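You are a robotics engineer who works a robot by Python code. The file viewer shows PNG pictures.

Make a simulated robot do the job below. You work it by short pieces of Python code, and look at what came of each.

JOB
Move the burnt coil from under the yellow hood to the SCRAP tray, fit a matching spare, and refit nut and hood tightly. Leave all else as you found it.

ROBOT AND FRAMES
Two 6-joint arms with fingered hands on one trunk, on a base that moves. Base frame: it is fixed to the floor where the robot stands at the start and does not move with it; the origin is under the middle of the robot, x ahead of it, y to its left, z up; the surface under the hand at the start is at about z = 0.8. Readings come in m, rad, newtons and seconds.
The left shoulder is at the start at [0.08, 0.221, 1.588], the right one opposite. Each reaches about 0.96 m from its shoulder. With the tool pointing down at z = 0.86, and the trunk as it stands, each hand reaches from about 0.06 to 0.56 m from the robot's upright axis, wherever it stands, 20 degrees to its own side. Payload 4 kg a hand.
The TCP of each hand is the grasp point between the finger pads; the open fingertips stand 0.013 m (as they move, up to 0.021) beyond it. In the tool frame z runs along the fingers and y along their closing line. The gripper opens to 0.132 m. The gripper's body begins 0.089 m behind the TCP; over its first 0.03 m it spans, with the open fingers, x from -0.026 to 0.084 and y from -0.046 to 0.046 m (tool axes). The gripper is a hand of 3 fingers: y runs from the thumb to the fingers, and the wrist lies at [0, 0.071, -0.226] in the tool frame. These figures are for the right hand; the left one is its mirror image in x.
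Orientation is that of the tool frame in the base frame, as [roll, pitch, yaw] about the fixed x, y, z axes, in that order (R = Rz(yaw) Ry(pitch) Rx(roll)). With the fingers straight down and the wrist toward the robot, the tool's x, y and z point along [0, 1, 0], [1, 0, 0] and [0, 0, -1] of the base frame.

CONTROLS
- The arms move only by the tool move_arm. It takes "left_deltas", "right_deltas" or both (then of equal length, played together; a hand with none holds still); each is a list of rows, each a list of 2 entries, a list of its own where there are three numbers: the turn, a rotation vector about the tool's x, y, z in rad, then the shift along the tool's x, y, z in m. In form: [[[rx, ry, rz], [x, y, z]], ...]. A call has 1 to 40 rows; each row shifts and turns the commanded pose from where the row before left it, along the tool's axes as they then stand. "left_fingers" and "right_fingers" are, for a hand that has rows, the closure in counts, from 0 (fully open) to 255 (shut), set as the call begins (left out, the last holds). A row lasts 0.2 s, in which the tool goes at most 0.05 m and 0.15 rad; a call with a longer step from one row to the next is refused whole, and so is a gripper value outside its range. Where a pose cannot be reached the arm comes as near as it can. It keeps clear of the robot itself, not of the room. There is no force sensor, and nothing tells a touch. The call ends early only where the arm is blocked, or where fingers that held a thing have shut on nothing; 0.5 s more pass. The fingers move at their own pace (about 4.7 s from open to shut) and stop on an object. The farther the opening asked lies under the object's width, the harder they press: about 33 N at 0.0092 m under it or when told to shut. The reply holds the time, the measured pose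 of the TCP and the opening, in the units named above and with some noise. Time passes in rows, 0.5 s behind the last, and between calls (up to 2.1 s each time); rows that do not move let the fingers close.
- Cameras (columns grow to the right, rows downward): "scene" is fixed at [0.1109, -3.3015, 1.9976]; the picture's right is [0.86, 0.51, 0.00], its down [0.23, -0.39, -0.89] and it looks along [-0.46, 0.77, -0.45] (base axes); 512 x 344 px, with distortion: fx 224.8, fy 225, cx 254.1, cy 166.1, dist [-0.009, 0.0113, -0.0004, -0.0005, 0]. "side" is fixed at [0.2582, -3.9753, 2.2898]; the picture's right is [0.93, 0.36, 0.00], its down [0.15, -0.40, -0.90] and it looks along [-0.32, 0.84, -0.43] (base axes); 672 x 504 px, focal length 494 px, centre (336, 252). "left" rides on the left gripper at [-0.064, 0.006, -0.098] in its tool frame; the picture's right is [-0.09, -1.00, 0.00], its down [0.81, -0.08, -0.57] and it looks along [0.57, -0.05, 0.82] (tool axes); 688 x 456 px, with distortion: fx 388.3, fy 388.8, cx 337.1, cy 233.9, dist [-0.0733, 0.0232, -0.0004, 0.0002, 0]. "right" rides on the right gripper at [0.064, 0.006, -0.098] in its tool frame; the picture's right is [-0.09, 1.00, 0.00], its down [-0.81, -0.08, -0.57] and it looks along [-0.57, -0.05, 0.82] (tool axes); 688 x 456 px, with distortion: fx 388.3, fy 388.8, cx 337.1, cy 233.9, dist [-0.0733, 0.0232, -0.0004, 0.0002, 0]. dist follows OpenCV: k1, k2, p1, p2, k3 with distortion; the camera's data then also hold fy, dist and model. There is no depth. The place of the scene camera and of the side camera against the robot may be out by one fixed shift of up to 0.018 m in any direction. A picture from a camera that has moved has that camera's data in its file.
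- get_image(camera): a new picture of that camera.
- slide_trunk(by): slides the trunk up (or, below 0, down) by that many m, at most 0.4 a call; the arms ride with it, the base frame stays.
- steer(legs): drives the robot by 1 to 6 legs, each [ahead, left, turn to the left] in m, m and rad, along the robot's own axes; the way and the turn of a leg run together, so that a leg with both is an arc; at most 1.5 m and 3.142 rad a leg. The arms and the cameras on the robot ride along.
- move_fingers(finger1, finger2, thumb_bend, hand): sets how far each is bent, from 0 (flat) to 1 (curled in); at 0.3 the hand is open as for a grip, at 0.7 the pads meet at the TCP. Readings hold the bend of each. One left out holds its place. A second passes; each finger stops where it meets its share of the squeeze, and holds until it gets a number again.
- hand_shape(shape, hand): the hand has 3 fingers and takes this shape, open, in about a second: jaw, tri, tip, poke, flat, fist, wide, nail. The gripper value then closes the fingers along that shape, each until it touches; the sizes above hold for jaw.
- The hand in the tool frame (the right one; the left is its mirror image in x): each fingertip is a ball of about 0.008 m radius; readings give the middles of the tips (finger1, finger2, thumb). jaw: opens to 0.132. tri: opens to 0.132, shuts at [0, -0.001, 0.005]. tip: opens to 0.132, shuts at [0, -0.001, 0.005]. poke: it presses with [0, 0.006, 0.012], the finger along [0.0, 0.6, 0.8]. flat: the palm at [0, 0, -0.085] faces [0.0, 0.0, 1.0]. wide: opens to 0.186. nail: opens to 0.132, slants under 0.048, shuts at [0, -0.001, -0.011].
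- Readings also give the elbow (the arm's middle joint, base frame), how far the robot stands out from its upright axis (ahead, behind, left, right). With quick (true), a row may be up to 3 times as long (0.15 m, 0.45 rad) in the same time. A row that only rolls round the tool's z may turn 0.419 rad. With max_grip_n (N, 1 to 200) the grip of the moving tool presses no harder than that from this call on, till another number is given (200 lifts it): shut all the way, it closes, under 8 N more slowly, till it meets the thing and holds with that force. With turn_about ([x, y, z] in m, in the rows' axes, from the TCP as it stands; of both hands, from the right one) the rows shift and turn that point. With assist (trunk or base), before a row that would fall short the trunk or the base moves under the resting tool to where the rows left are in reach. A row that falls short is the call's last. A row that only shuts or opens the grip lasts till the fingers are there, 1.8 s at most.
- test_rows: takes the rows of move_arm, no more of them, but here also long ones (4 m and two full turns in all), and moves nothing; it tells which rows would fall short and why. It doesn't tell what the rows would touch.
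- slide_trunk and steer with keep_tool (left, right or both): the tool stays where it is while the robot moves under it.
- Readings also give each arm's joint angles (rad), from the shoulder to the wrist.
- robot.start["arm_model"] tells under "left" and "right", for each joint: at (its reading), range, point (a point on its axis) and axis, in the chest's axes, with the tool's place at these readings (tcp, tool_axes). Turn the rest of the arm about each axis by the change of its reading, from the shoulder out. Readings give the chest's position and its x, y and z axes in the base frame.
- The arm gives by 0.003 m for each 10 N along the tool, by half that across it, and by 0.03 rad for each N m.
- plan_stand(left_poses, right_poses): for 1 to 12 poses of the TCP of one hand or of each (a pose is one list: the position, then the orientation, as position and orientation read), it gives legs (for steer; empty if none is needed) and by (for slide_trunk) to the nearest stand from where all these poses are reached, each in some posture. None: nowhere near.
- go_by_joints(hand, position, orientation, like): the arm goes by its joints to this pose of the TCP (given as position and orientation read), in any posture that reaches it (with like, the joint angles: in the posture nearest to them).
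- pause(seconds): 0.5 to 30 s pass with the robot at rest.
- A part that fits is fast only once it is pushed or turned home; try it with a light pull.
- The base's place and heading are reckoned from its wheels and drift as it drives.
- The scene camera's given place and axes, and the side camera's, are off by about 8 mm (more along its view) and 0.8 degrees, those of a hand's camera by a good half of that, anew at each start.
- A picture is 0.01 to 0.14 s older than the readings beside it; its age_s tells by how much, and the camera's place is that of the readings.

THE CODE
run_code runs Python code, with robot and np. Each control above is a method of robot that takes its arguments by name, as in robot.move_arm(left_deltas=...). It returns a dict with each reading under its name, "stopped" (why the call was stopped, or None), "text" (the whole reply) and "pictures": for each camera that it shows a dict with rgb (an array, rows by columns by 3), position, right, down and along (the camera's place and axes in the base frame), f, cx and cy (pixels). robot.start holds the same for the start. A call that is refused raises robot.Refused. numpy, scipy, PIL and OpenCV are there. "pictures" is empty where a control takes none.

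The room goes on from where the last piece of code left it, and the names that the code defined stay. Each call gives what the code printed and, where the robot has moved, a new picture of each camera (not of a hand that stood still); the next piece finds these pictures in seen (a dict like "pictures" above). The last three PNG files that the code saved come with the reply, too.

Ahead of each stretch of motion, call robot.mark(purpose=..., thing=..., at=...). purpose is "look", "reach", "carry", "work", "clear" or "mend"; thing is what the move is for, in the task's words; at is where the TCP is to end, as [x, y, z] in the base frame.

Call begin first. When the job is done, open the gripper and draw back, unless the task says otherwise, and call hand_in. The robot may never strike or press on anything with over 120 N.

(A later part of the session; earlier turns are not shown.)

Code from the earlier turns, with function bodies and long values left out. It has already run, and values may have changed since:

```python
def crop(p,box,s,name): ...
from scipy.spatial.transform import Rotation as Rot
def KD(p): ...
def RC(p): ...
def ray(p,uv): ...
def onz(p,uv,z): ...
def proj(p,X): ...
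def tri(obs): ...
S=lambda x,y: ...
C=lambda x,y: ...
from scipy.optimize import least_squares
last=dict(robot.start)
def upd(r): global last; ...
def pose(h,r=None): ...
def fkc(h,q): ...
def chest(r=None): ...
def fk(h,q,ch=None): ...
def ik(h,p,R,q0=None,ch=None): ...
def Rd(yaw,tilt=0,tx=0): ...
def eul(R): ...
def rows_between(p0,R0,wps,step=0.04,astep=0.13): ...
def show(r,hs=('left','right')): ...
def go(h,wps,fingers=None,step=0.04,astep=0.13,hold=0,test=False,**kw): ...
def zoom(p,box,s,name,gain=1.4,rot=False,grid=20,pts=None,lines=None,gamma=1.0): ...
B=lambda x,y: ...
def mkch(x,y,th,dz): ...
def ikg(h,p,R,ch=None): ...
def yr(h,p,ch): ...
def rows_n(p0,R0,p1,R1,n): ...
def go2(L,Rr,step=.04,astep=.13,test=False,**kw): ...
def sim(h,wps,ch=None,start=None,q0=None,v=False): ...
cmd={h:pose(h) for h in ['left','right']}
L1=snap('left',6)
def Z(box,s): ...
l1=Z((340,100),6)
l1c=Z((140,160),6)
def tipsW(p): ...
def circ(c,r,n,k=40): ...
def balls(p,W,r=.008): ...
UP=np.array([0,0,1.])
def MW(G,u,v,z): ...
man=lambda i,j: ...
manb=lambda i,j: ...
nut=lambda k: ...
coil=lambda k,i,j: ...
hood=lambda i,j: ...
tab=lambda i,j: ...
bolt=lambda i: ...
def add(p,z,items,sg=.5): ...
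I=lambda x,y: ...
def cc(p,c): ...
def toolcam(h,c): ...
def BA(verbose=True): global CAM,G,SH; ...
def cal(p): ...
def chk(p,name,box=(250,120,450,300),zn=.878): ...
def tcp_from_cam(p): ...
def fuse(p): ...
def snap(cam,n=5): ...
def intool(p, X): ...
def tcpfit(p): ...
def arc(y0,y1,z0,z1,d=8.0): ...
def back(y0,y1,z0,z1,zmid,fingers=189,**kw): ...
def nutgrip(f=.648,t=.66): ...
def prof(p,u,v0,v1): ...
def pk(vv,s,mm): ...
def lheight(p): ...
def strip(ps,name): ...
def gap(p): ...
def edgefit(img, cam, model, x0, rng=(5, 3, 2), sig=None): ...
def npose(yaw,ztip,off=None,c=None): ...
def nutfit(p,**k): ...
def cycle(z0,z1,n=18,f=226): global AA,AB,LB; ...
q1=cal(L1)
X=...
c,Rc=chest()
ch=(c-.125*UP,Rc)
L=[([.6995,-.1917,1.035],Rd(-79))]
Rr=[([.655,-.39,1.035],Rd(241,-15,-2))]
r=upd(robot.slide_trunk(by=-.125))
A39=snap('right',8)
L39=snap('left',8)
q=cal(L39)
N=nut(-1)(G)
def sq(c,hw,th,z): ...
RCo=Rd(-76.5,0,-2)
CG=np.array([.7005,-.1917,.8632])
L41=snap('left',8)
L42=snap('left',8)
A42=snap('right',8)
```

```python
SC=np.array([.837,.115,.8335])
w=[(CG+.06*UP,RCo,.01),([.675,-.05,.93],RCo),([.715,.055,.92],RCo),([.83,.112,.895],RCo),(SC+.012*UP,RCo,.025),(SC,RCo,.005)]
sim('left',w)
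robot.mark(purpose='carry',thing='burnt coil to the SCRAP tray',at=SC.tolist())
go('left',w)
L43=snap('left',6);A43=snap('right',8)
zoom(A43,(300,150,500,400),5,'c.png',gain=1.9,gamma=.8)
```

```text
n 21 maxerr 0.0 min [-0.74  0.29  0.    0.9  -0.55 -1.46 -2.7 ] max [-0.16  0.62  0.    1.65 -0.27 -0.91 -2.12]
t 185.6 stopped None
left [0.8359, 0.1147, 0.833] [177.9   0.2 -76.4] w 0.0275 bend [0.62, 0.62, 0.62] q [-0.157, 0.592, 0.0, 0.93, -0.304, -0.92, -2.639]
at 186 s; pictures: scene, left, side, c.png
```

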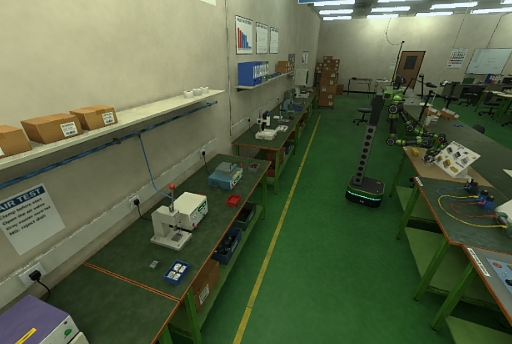

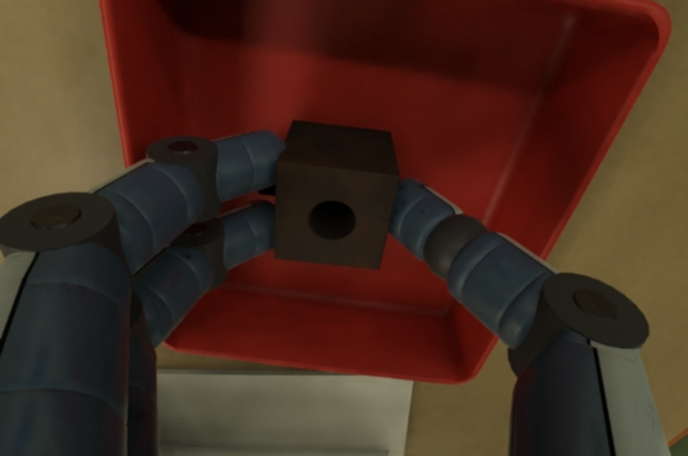

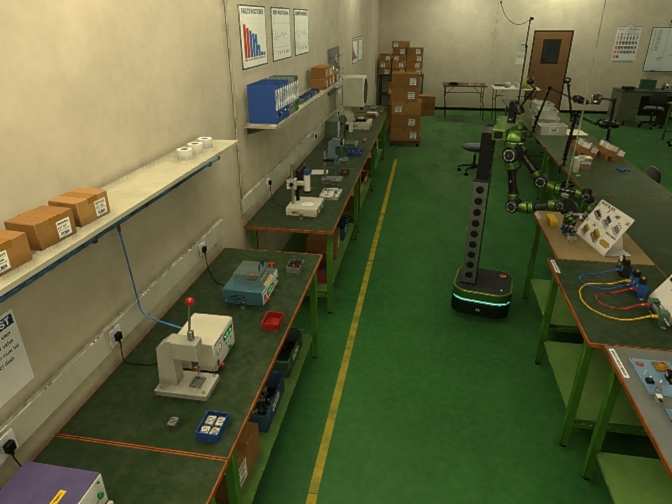

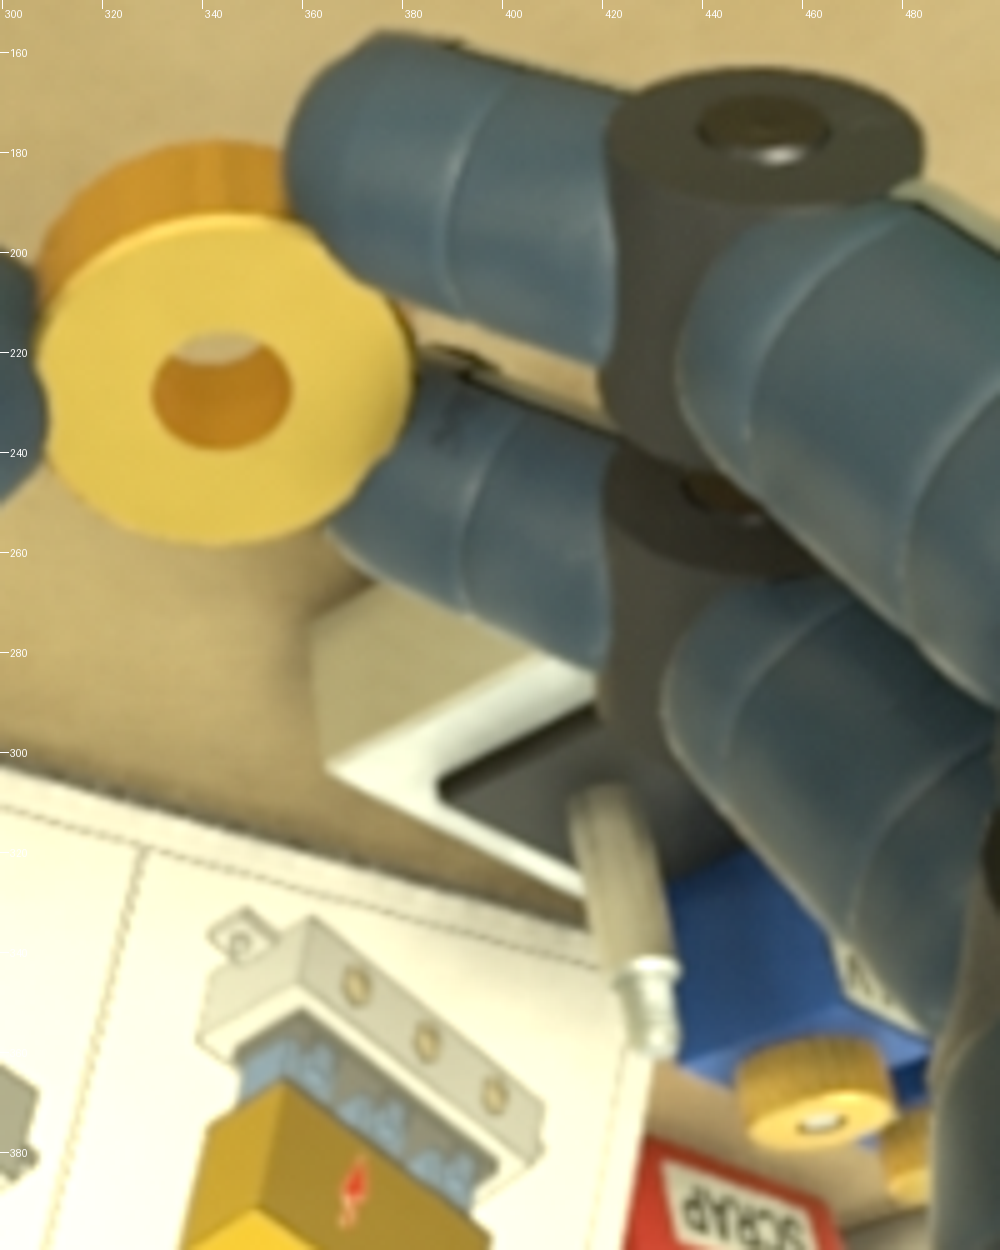

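```python
robot.mark(purpose='clear',thing='burnt coil in the SCRAP tray',at=[.82,.135,.92])
go('left',[(SC-.001*UP,RCo)],fingers=155,hold=2)
L44=snap('left',4)
go('left',[(SC+.045*UP,RCo,.025),([.82,.135,.92],RCo)])
L45=snap('left',4)
qa=np.array(last['left_joint angles']);PV=np.array([.752,.305,.905]);RV=Rd(-140,0,-2)
qb,e=ik('left',PV,RV,[.3,.4,0,1.4,-2.5,1.5,-1.1]);print(qb,e)
for s in np.linspace(0,1,9):
    p,R,pts=fk('left',qa+(qb-qa)*s);print(p,R[:,2],pts[5])
k=toolcam('left',CAM['left']);print(proj(k,(np.array([[.7545,.265,.828],[.85,.285,.828]])-PV)@RV),PV+RV@k['position'])
```

```text
t 186.8 stopped None
left [0.8363, 0.1137, 0.8326] [177.9   0.2 -76.4] w 0.0506 bend [0.55, 0.54, 0.54] q [-0.159, 0.597, 0.0, 0.92, -0.307, -0.913, -2.634]
t 188.3 stopped None
left [0.8204, 0.1354, 0.9193] [178.    0.1 -76.4] w 0.0508 bend [0.55, 0.54, 0.54] q [-0.127, 0.524, 0.0, 1.295, -0.239, -1.196, -2.763]
[ 0.3051  0.4483  0.      1.366  -2.5363  1.5329 -1.114 ] 1.1324517565420506e-08
[0.8174 0.1356 0.9227] [-0.0313 -0.0066 -0.9995] [0.7557 0.1205 1.1504]
[0.8954 0.2053 0.9651] [ 0.3472  0.1353 -0.928 ] [0.7559 0.1508 1.1481]
[0.9484 0.2515 1.0307] [ 0.6468  0.2338 -0.726 ] [0.7543 0.181  1.1459]
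[0.976  0.2612 1.0904] [ 0.837   0.2093 -0.5057] [0.7512 0.2109 1.1436]
[0.9813 0.2418 1.1152] [ 0.9156  0.0709 -0.3959] [0.7464 0.2405 1.1414]
[0.9656 0.2174 1.0915] [ 0.8804 -0.0907 -0.4655] [0.74   0.2696 1.1393]
[0.9247 0.2147 1.0283] [ 0.7153 -0.1678 -0.6784] [0.732  0.2981 1.1371]
[0.8531 0.2468 0.9545] [ 0.4065 -0.1119 -0.9068] [0.7226 0.326  1.135 ]
[0.752 0.305 0.905] [-0.0224  0.0267 -0.9994] [0.7117 0.3532 1.1329]
[[399.1544 174.595 ]
 [559.8565 -13.0997]] [0.7955 0.3439 1.0008]
at 188 s; pictures: scene, left, side
```

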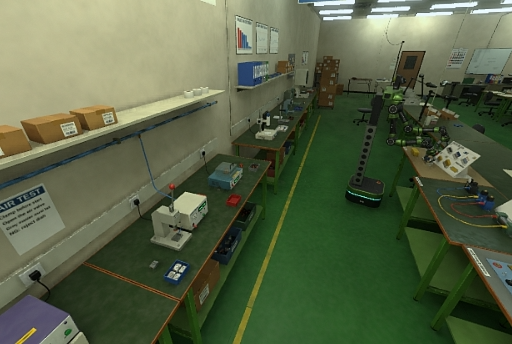

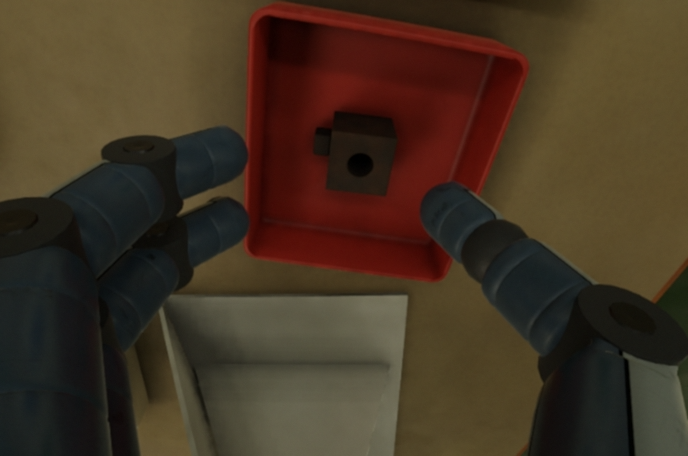

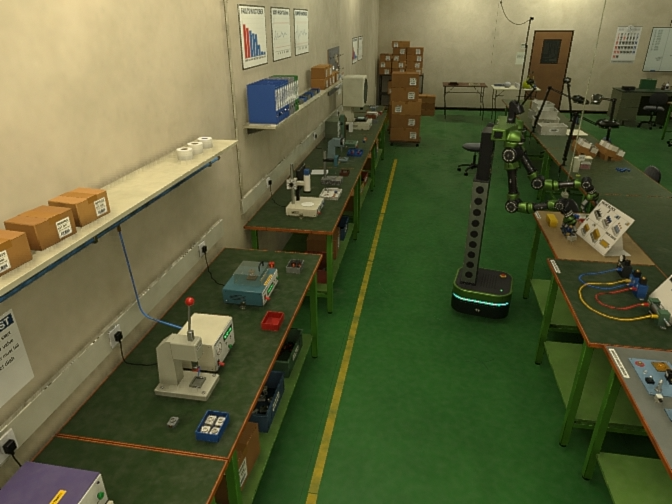

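```python
PV=np.array([.752,.322,.895]);RV=Rd(-130,0,-2)
qb,e=ik('left',PV,RV,[.3,.4,0,1.4,-2.5,1.5,-1.1]);print(qb,e)
w=[]
for s in (.125,.25):
    p,R,_=fk('left',qa+(qb-qa)*s);w.append((p-np.array([.12,0,.06])*s,R))
sim('left',w)
robot.mark(purpose='reach',thing='matching spare coil',at=[.759,.25,.833])
go('left',w,astep=.145,step=.048)
try:
    r=upd(robot.go_by_joints(hand='left',position=PV.tolist(),orientation=eul(RV),like=qb.tolist()));show(r);cmd['left']=(PV,RV)
    L46=snap('left',8);zoom(L46,(260,0,620,300),4,'a.png',gain=1.9,gamma=.8)
except robot.Refused as ex: print('refused',ex)
```

```text
[ 0.3261  0.4319  0.      1.3626 -2.582   1.434  -0.9998] 6.961277108396564e-10
n 7 maxerr 0.0 min [-0.11  0.41  0.    1.31 -0.81 -1.12 -2.73] max [-0.01  0.51  0.    1.41 -0.3  -0.55 -2.34]
t 190.3 stopped None
left [0.9136, 0.2567, 1.0101] [-137.5   -0.9  -68.5] w 0.0511 bend [0.55, 0.54, 0.54] q [-0.012, 0.4, 0.0, 1.436, -0.792, -0.548, -2.36]
t 194.3 stopped None
left [0.7518, 0.3226, 0.8951] [ 178.     0.  -129.9] w 0.0509 bend [0.55, 0.54, 0.54] q [0.328, 0.422, 0.0, 1.386, -2.58, 1.443, -0.997]
right [0.6543, -0.3908, 0.9105] [ 178.3   14.8 -118.7] w 0.0173 bend [0.67, 0.66, 0.65] q [0.415, 0.087, 0.0, 1.869, 0.155, -1.26, -2.958]
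at 194 s; pictures: scene, left, side, a.png
```

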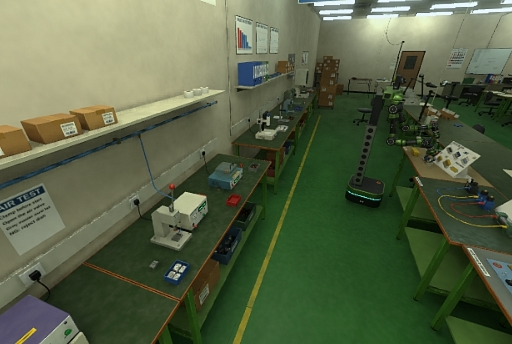

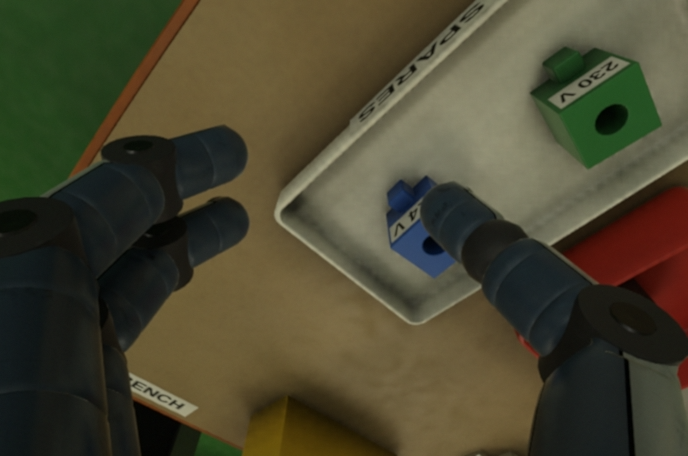

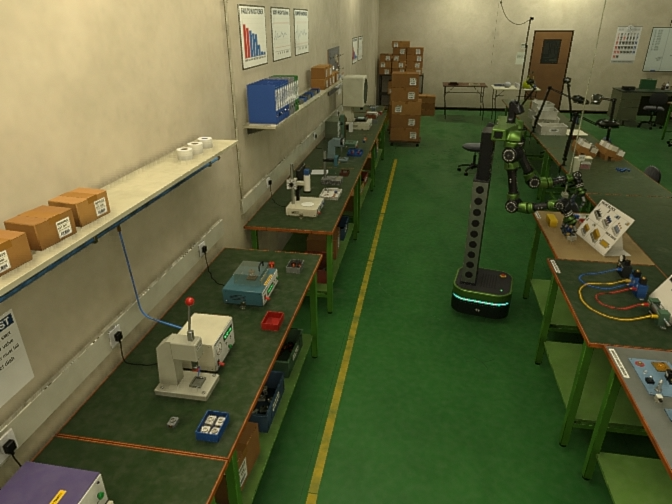

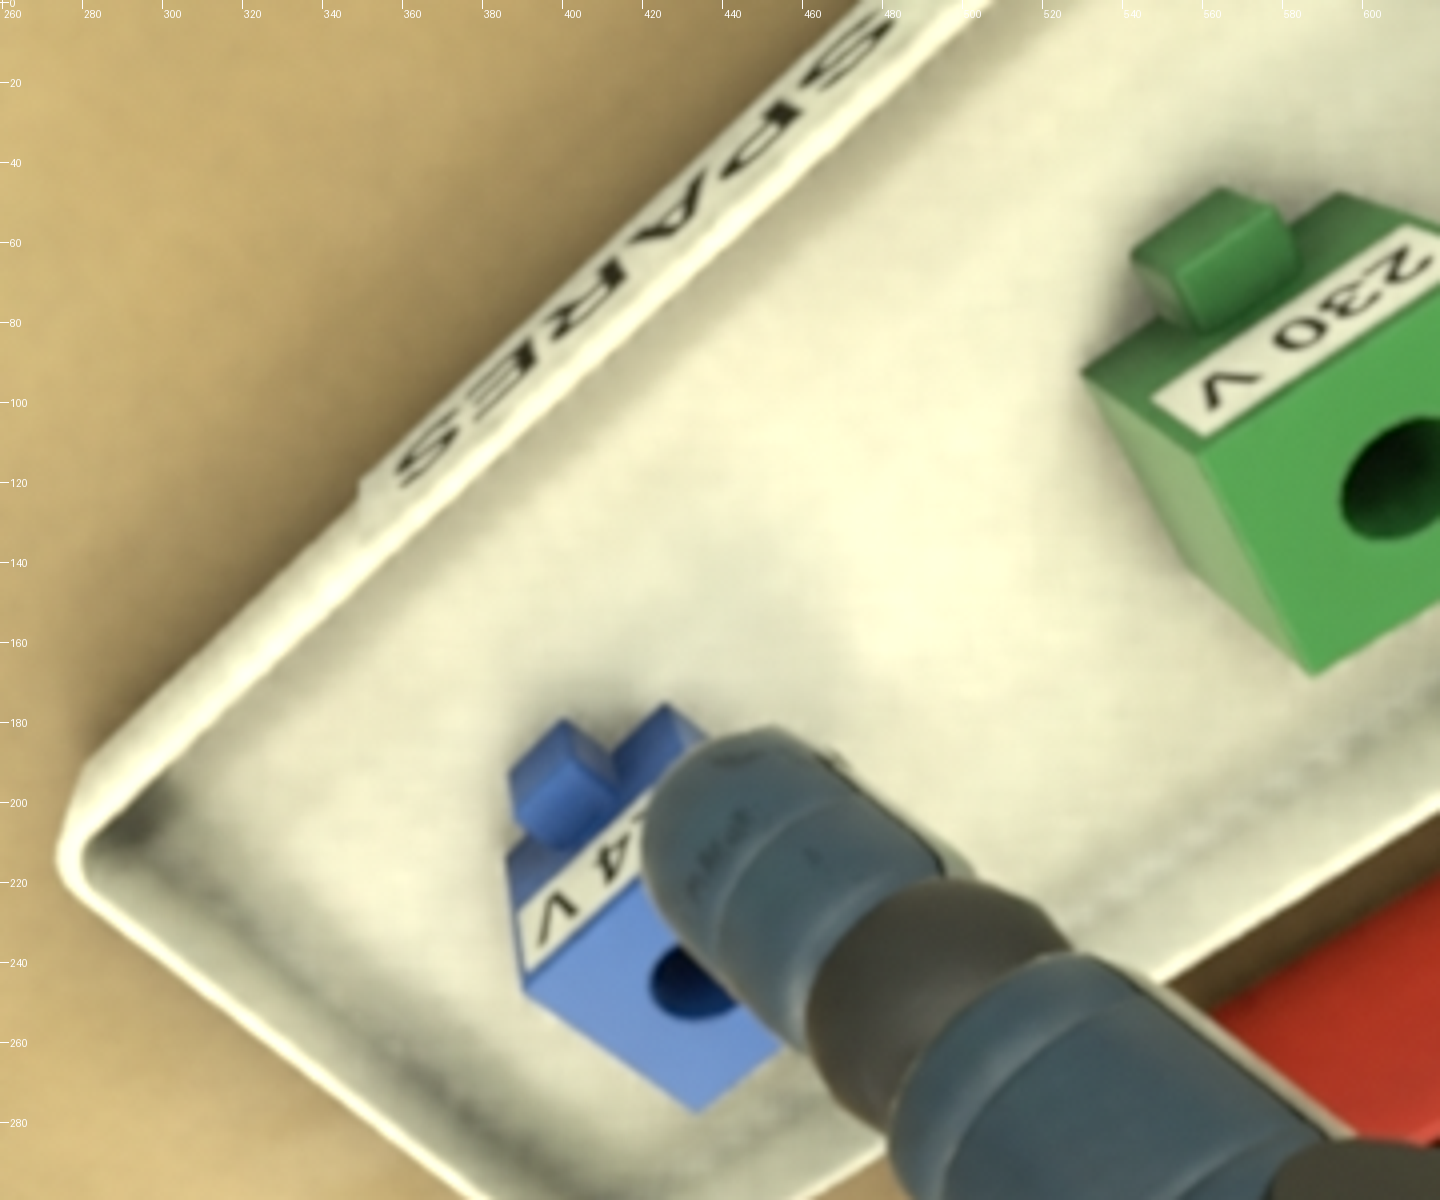

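```python
l46=Z((260,0),4);q46=cal(L46)
for a,b in [((667,530),(523,992)),((396,557),(696,1114)),((627,352),(506,858))]:print(tri([(q1,l1(*a)),(q46,l46(*b))]))
RS=Rd(-163,0,-2)
w=[([.759,.250,.872],RS)];sim('left',w)
go('left',w,step=.03)
L47=snap('left',8);zoom(L47,(240,60,450,260),6,'a.png',gain=1.9,gamma=.8)
```

```text
(array([0.7406, 0.2605, 0.8364]), [array([-0.7,  0.5]), array([-1.1, -0.4])])
(array([0.7498, 0.2304, 0.8362]), [array([-0.5,  0.5]), array([-0.9, -0.4])])
(array([0.7409, 0.2603, 0.8054]), [array([-0.5,  0.3]), array([-0.7, -0.3])])
n 5 maxerr 0.0 min [ 0.21  0.44  0.    1.2  -2.55  1.47 -1.43] max [ 0.3   0.49  0.    1.34 -2.48  1.62 -1.09]
t 196.0 stopped None
left [0.7599, 0.2488, 0.8714] [ 177.8    0.2 -162.8] w 0.0509 bend [0.55, 0.54, 0.54] q [0.213, 0.478, 0.0, 1.23, -2.482, 1.623, -1.422]
at 196 s; pictures: scene, left, side, a.png
```

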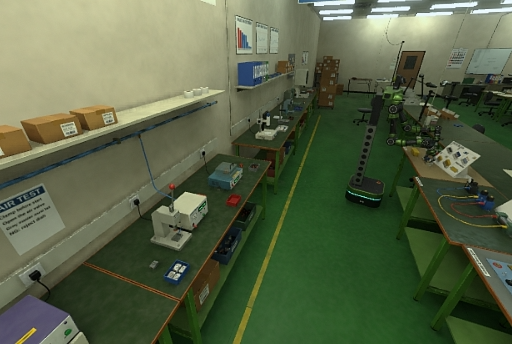

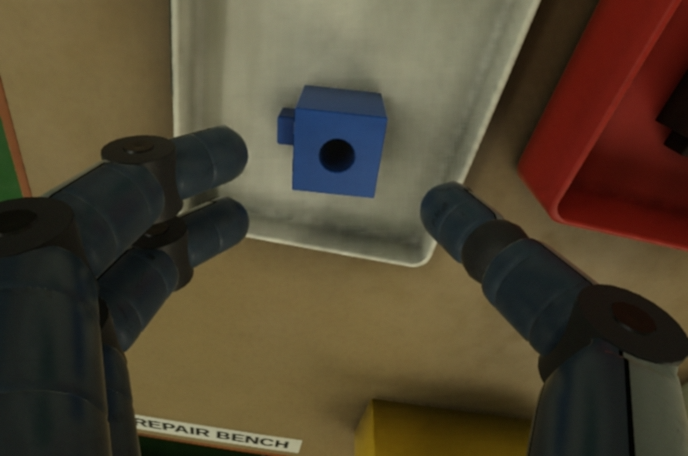

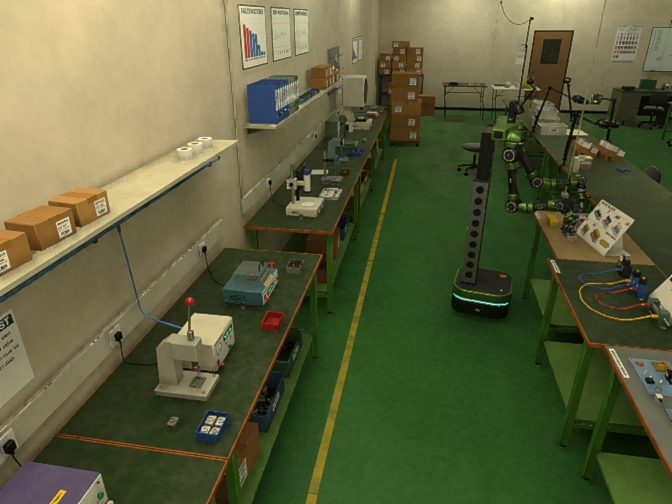

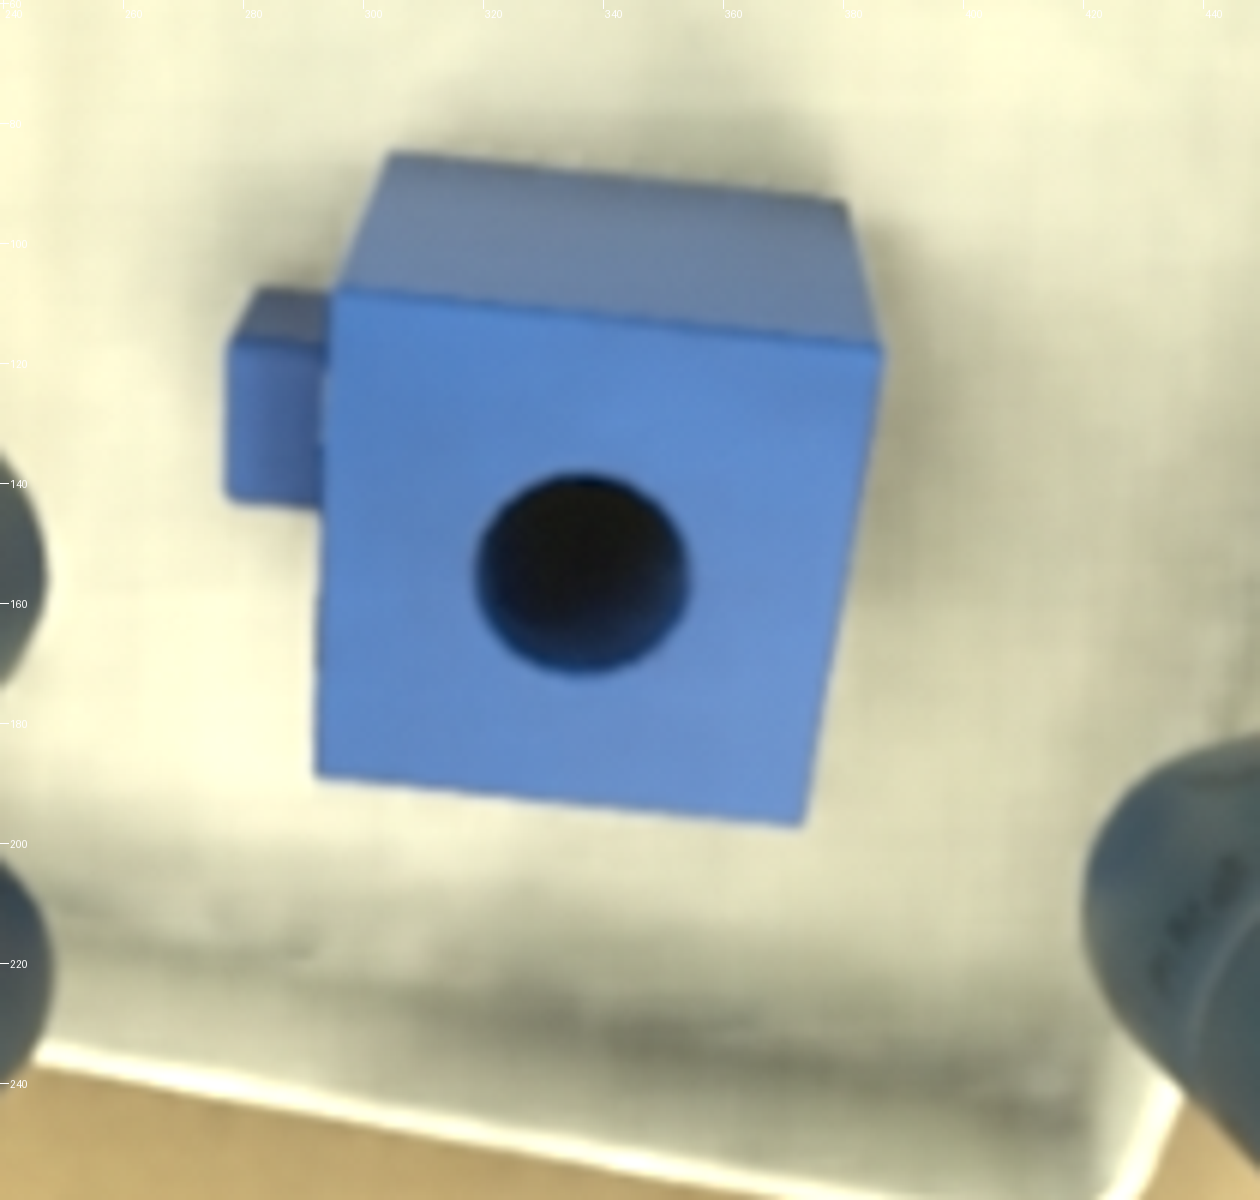

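```python
l47=Z((240,60),6);l41=Z((200,100),4);KL=toolcam('left',CAM['left'])
hw=.0158
def coilpnp(uv,H=.0325,freeH=False,R0=None):
    # corners in the coil's frame (tool-like axes, origin top centre)
    def f(x):
        h=x[6] if freeH else H
        M=np.array([[-hw,hw,0],[-hw,-hw,0],[hw,-hw,0],[hw,hw,0],[-hw,hw,h],[-hw,-hw,h]])
        R=Rot.from_rotvec(x[3:6]).as_matrix();r=(proj(KL,x[:3]+M@R.T)-uv).ravel()
        if R0 is not None:r=np.r_[r,(R[:,2]-R0)*500]
        return np.r_[r,(x[6]-H)*1]
    s=least_squares(f,[0,0,0,0,0,0,H],x_scale=[.001]*3+[.01]*3+[.001]);return s.x[:3],np.degrees(s.x[3:6]),s.x[6],np.abs(s.fun).max()
uv=np.array([l47(*u) for u in[(332,289),(886,346),(804,828),(315,777),(388,151),(847,201)]])
o=coilpnp(uv,freeH=True,R0=-L47['tcp'][1].T@UP);print(o,L47['tcp'][0]+L47['tcp'][1]@o[0],L47['tcp'][0]-cmd['left'][0])
print(coilpnp(uv))
print('old seated',coilpnp(np.array([l41(*u) for u in[(312,238),(802,295),(722,676),(301,631),(372,87),(762,128)]]),H=o[2]))
print('old lifted',coilpnp(np.array([l41(*u) for u in[(305,244),(797,300),(718,678),(298,632),(371,81),(762,122)]]),H=o[2]))
```

```text
(array([-0.0008, -0.0014,  0.0356]), array([ 2.1474,  0.1294, -0.4851]), np.float64(0.03115745343587788), np.float64(0.43863306418359116)) [0.7602 0.2489 0.8359] [ 0.0004 -0.0013 -0.0005]
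(array([-0.0008, -0.0014,  0.0357]), array([ 1.9327,  0.7621, -0.3821]), np.float64(0.0325), np.float64(0.41334691441340965))
old seated (array([ 0.0001, -0.0002, -0.0054]), array([2.162 , 1.0943, 0.149 ]), np.float64(0.03115745343587788), np.float64(0.4489241080071338))
old lifted (array([ 0.0001,  0.0001, -0.0057]), array([ 2.626 , -0.3289, -0.1086]), np.float64(0.03115745343587788), np.float64(0.613050719270035))
at 196 s; pictures: none, as the robot has not moved
```

```python
SG=np.array([.7597,.2502,.8313]);HC=.0312
go('left',[(SG,RS)],step=.014)
go('left',[],fingers=255,hold=1,max_grip_n=14)
L48=snap('left',8);print(L48['tips'],L48['tcp'][0]-SG)
robot.mark(purpose='carry',thing='spare 24 V coil to the free stem',at=[.7008,-.1917,.862])
go('left',[(SG+.05*UP,RS)],step=.017)
L49=snap('left',8);print(L49['tips'])
zoom(L49,(200,100,470,320),4,'a.png',gain=1.9,gamma=.8)
qa=np.array(last['left_joint angles']);PT=np.array([.72,.14,.95]);RT=Rd(-72,0,-2)
qb,e=ikg('left',PT,RT);print(qb,e)
for s in np.linspace(0,1,9):
    p,R,pts=fk('left',qa+(qb-qa)*s);print(s,p,R[:,2],(qa+(qb-qa)*s).round(2))
```

```text
t 197.0 stopped None
left [0.7587, 0.2483, 0.8317] [ 177.9    0.1 -162.8] w 0.0509 bend [0.55, 0.54, 0.54] q [0.216, 0.483, 0.0, 1.105, -2.482, 1.531, -1.496]
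t 198.7 stopped None
left [0.7588, 0.2482, 0.8315] [ 177.9    0.1 -162.8] w 0.0283 bend [0.62, 0.62, 0.61] q [0.215, 0.483, 0.0, 1.105, -2.482, 1.529, -1.497]
[[-0.0114  0.0218  0.005 ]
 [ 0.0113  0.0208  0.0056]
 [ 0.0003 -0.022   0.0031]] [-0.0001 -0.0014 -0.0003]
t 199.8 stopped None
left [0.7595, 0.2499, 0.8817] [ 177.9    0.1 -162.8] w 0.0285 bend [0.62, 0.62, 0.61] q [0.216, 0.48, 0.0, 1.255, -2.48, 1.646, -1.407]
[[-0.0114  0.0218  0.005 ]
 [ 0.0113  0.0208  0.0056]
 [ 0.0003 -0.022   0.0031]]
[-0.1541  0.2905  0.      1.7428 -0.2843 -1.4306 -2.7228] 9.424569233306287e-10
0.0 [0.7561 0.2505 0.883 ] [-0.0059  0.0345 -0.9994] [ 0.22  0.48  0.    1.25 -2.48  1.65 -1.41]
0.125 [0.8554 0.1896 0.94  ] [ 0.4486 -0.1328 -0.8838] [ 0.17  0.46  0.    1.32 -2.21  1.26 -1.57]
0.25 [0.9207 0.1646 1.0273] [ 0.7663 -0.171  -0.6194] [ 0.12  0.43  0.    1.38 -1.93  0.88 -1.74]
0.375 [0.9491 0.1807 1.103 ] [ 0.9208 -0.0544 -0.3863] [ 0.08  0.41  0.    1.44 -1.66  0.49 -1.9 ]
0.5 [0.9478 0.2197 1.134 ] [ 0.936   0.1405 -0.3228] [ 0.03  0.39  0.    1.5  -1.38  0.11 -2.06]
0.625 [0.9246 0.2505 1.1114] [ 0.8419  0.2865 -0.4573] [-0.02  0.36  0.    1.56 -1.11 -0.28 -2.23]
0.75 [0.881  0.2471 1.052 ] [ 0.6475  0.2905 -0.7046] [-0.06  0.34  0.    1.62 -0.83 -0.66 -2.39]
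0.875 [0.8132 0.2041 0.988 ] [ 0.3493  0.1569 -0.9238] [-0.11  0.31  0.    1.68 -0.56 -1.05 -2.56]
1.0 [0.72 0.14 0.95] [-0.0332 -0.0108 -0.9994] [-0.15  0.29  0.    1.74 -0.28 -1.43 -2.72]
at 200 s; pictures: scene, left, side, a.png
```

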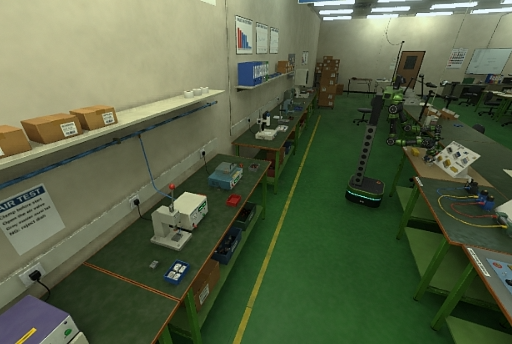

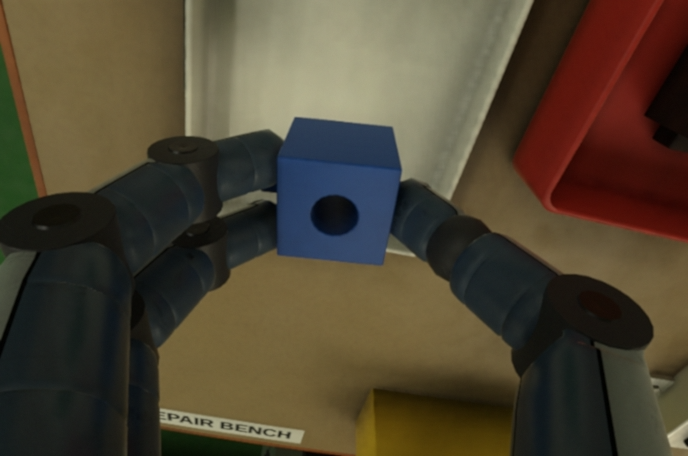

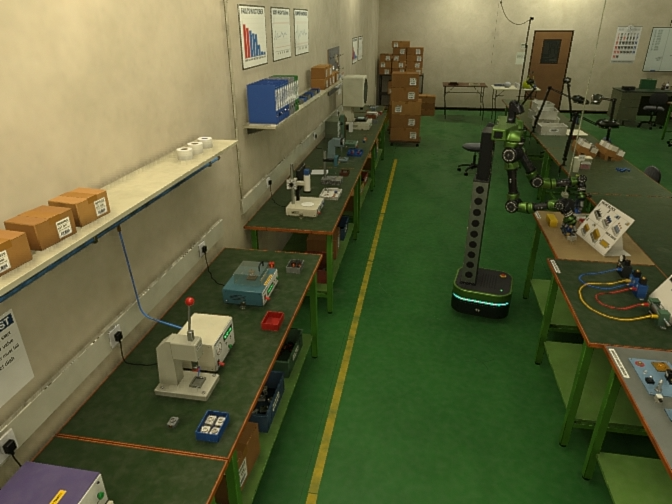

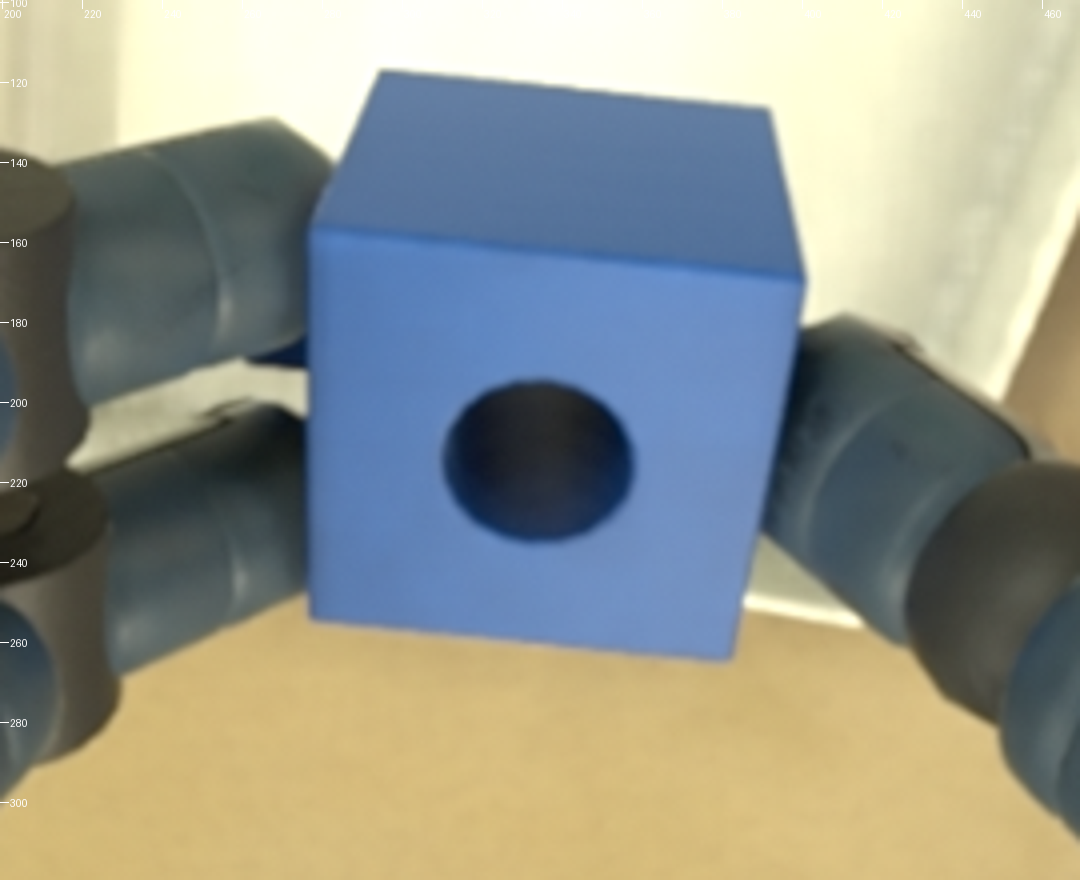

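```python
cp=coilpnp(np.array([l41(*u) for u in[(310,227),(807,276),(734,660),(309,618),(380,70),(769,108)]]),H=HC);print(cp)
w=[]
for s in (.125,.25):
    p,R,_=fk('left',qa+(qb-qa)*s);w.append((p+np.array([-.18,.12,-.1])*s,R))
qm=sim('left',w);print(w[-1][0])
for s in np.linspace(0,1,7): print(fk('left',qm+(qb-qm)*s)[0])
go('left',w,astep=.145,step=.045)
try:
    r=upd(robot.go_by_joints(hand='left',position=PT.tolist(),orientation=eul(RT),like=qb.tolist()));show(r);cmd['left']=(PT,RT)
    if not r['stopped'] and abs(r['left_grip_width']-.028)<.004 and r['left_joint angles'][5]<0:
        RI=Rd(-79.1,0,-2)
        go('left',[([.685,.0,.945],RI),([.7008,-.1922,.925],RI),([.7008,-.1922,.914],RI)],step=.035)
        L50=snap('left',8);A50=snap('right',8);print(L50['tcp'][0]-cmd['left'][0])
        zoom(L50,(200,0,470,290),4,'a.png',gain=1.9,gamma=.8)
        zoom(A50,(300,170,520,456),4,'b.png',gain=1.9,gamma=.8)
except robot.Refused as ex: print('refused',ex)
```

```text
(array([-0.0011, -0.0005, -0.0052]), array([ 2.9792,  0.2065, -1.0564]), np.float64(0.0312), np.float64(0.6601843850548335))
n 8 maxerr 0.0 min [ 0.2   0.31  0.    1.29 -2.41  0.94 -1.78] max [ 0.22  0.47  0.    1.48 -1.89  1.56 -1.44]
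[0.8757 0.1946 1.0023]
[0.8757 0.1946 1.0023]
[0.9134 0.2094 1.0829]
[0.9198 0.2446 1.1189]
[0.9042 0.2701 1.1009]
[0.8683 0.2605 1.0455]
[0.8077 0.2107 0.9848]
[0.72 0.14 0.95]
t 202.0 stopped None
left [0.8761, 0.1929, 1.0022] [-137.8   33.1 -133.4] w 0.0285 bend [0.62, 0.62, 0.61] q [0.194, 0.307, 0.0, 1.496, -1.89, 0.941, -1.775]
refused it found no way there; nothing moved
at 202 s; pictures: scene, left, side
```

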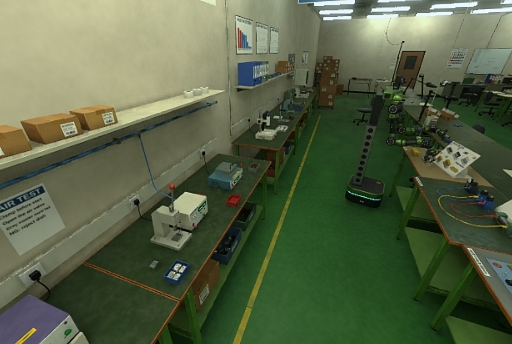

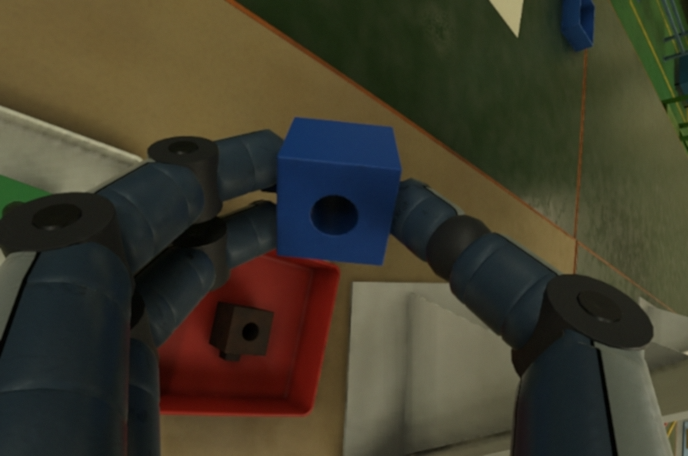

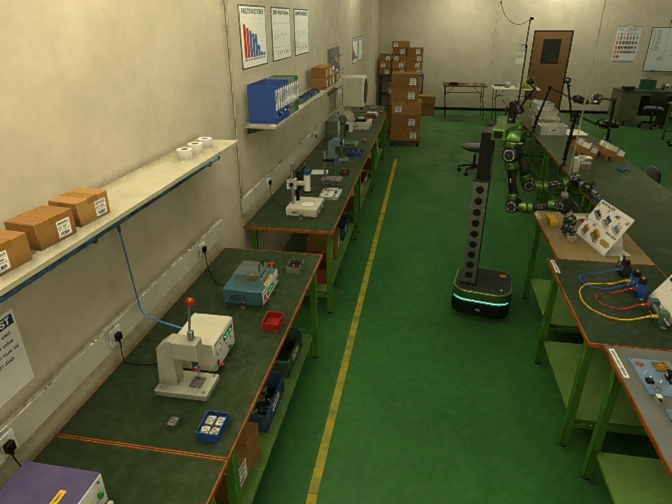

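```python
qm=np.array(last['left_joint angles'])
done=False
for s in (.8,.65,.55,.48):
    qt=qm+(qb-qm)*s;p,R,_=fk('left',qt)
    try:
        r=upd(robot.go_by_joints(hand='left',position=p.tolist(),orientation=eul(R),like=qt.tolist()));show(r);cmd['left']=(p,R);done=True;print(s,qt);break
    except robot.Refused as ex: print(s,qt,'refused',ex)
```

```text
0.8 [-0.0845  0.2938  0.      1.6934 -0.6055 -0.9562 -2.5333] refused it found no way there; nothing moved
0.65 [-0.0323  0.2962  0.      1.6564 -0.8463 -0.6005 -2.3911] refused it found no way there; nothing moved
0.55 [ 0.0025  0.2979  0.      1.6317 -1.0069 -0.3634 -2.2963] refused it found no way there; nothing moved
0.48 [ 0.0269  0.2991  0.      1.6145 -1.1193 -0.1973 -2.23  ] refused it found no way there; nothing moved
at 202 s; pictures: scene, side
```

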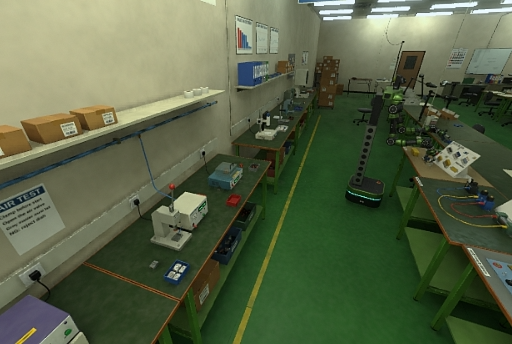

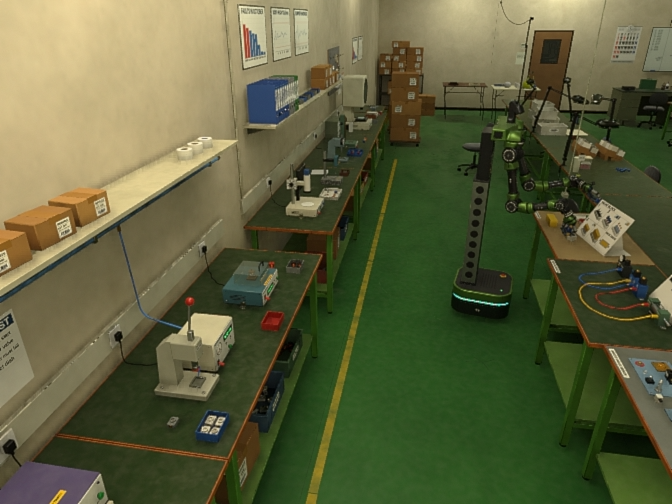

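```python
p0,R0,_=fk('left',qm);dp=cmd['left'][0]-p0;dR=R0.T@cmd['left'][1];print(dp,Rot.from_matrix(dR).as_rotvec(),Rot.from_matrix(R0.T@pose('left')[1]).as_rotvec())
q5s=[.83,.72,.61,.495,.375,.245,.105,-.035,-.175,-.31,-.43]
w=[];QS=[]
for q5 in q5s:
    s=(qm[5]-q5)/(qm[5]-qb[5]);q=qm+(qb-qm)*s
    s2=np.interp(q5,[-.43,-.2,.2,qm[5]],[.47,.4,.4,0]);q[4]=qm[4]+(qb[4]-qm[4])*s2;q[6]=qm[6]+(qb[6]-qm[6])*s2
    p,R,_=fk('left',q);w.append((p+dp,R@dR));QS.append(q)
rows=rows_between(*cmd['left'],w,.049,.149);print(len(rows),[round(np.linalg.norm(x[0]),3) for x in rows],[round(np.linalg.norm(x[1]),3) for x in rows])
t=go('left',w,step=.049,astep=.149,test=True)
w2=[([.82,.22,1.0],Rd(-70,0,25)),(PT,RT)]
t=go('left',w+w2,step=.049,astep=.149,test=True)
print(w[-1][0],np.degrees(eul(w[-1][1])),QS[-1])
sim('left',w2,start=w[-1],q0=QS[-1],v=True)
```

```text
[ 0.0024  0.0016 -0.0016] [-0.0019 -0.0002 -0.0018] [-0.0048 -0.0005 -0.0009]
11 [np.float64(0.131), np.float64(0.125), np.float64(0.12), np.float64(0.12), np.float64(0.12), np.float64(0.125), np.float64(0.12), np.float64(0.118), np.float64(0.118), np.float64(0.117), np.float64(0.106)] [np.float64(0.032), np.float64(0.029), np.float64(0.025), np.float64(0.022), np.float64(0.018), np.float64(0.015), np.float64(0.014), np.float64(0.015), np.float64(0.016), np.float64(0.015), np.float64(0.016)]
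every row is in reach
left fingertips at the last pose, as now bent (base frame): [[0.878, 0.296, 1.072], [0.887, 0.275, 1.07], [0.903, 0.29, 1.109]]
every row is in reach
left fingertips at the last pose, as now bent (base frame): [[0.695, 0.145, 0.946], [0.704, 0.122, 0.946], [0.741, 0.147, 0.946]]
[0.8895 0.2862 1.0915] [-120.7833    6.0989  -66.754 ] [-0.0072  0.2974  0.      1.6387 -1.1353 -0.43   -2.2205]
[0.8756 0.2729 1.0732] [-0.02  0.29  0.    1.67 -0.9  -0.53 -2.42] 0.0
[0.8617 0.2597 1.0549] [-0.03  0.29  0.    1.7  -0.74 -0.64 -2.55] 0.0
[0.8478 0.2465 1.0366] [-0.05  0.29  0.    1.72 -0.62 -0.75 -2.62] 0.0
[0.8339 0.2332 1.0183] [-0.05  0.29  0.    1.72 -0.53 -0.86 -2.67] 0.0
[0.82 0.22 1.  ] [-0.06  0.3   0.    1.72 -0.45 -0.97 -2.7 ] 0.0
[0.795  0.2    0.9875] [-0.08  0.3   0.    1.74 -0.4  -1.1  -2.72] 0.0
[0.77  0.18  0.975] [-0.11  0.29  0.    1.75 -0.36 -1.22 -2.73] 0.0
[0.745  0.16   0.9625] [-0.13  0.29  0.    1.75 -0.32 -1.33 -2.73] 0.0
[0.72 0.14 0.95] [-0.15  0.29  0.    1.74 -0.28 -1.43 -2.72] 0.0
n 9 maxerr 0.0 min [-0.15  0.29  0.    1.67 -0.9  -1.43 -2.73] max [-0.02  0.3   0.    1.75 -0.28 -0.53 -2.42]
at 202 s; pictures: scene, side
```

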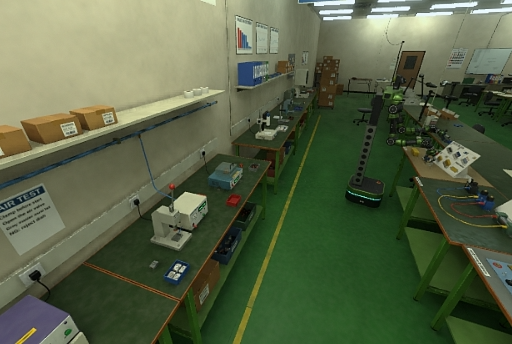

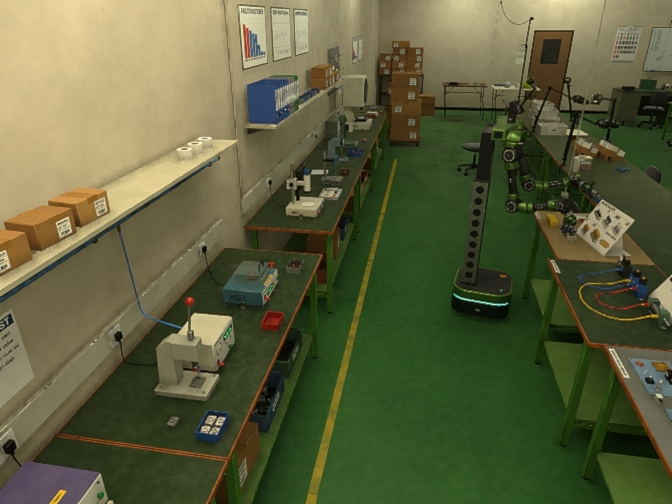

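```python
r=go('left',w+w2[:1],step=.049,astep=.149)
if not r['stopped'] and abs(r['left_grip_width']-.028)<.004 and r['left_joint angles'][5]<0 and np.linalg.norm(pose('left')[0]-cmd['left'][0])<.006:
    RI=Rd(-79.1,0,-2.4)
    go('left',[(PT,RT),([.685,.0,.945],RI),([.7003,-.1928,.925],RI),([.7003,-.1928,.914],RI)],step=.04)
    L50=snap('left',8);A50=snap('right',8);print(L50['tcp'][0]-cmd['left'][0])
    zoom(L50,(200,0,470,290),4,'a.png',gain=1.9,gamma=.8)
    zoom(A50,(300,170,520,456),4,'b.png',gain=1.9,gamma=.8)
```

```text
t 205.8 stopped None
left [0.82, 0.2176, 1.0003] [-155.1   -0.1  -70.1] w 0.0277 bend [0.62, 0.62, 0.61] q [-0.058, 0.293, 0.0, 1.735, -0.443, -0.974, -2.7]
t 209.2 stopped None
left [0.7001, -0.1938, 0.9142] [177.3   0.1 -79.1] w 0.0277 bend [0.62, 0.62, 0.61] q [-0.737, 0.614, 0.0, 1.129, -0.522, -1.346, -2.203]
[ 0.0003 -0.0014  0.0006]
at 209 s; pictures: scene, left, side, a.png, b.png
```

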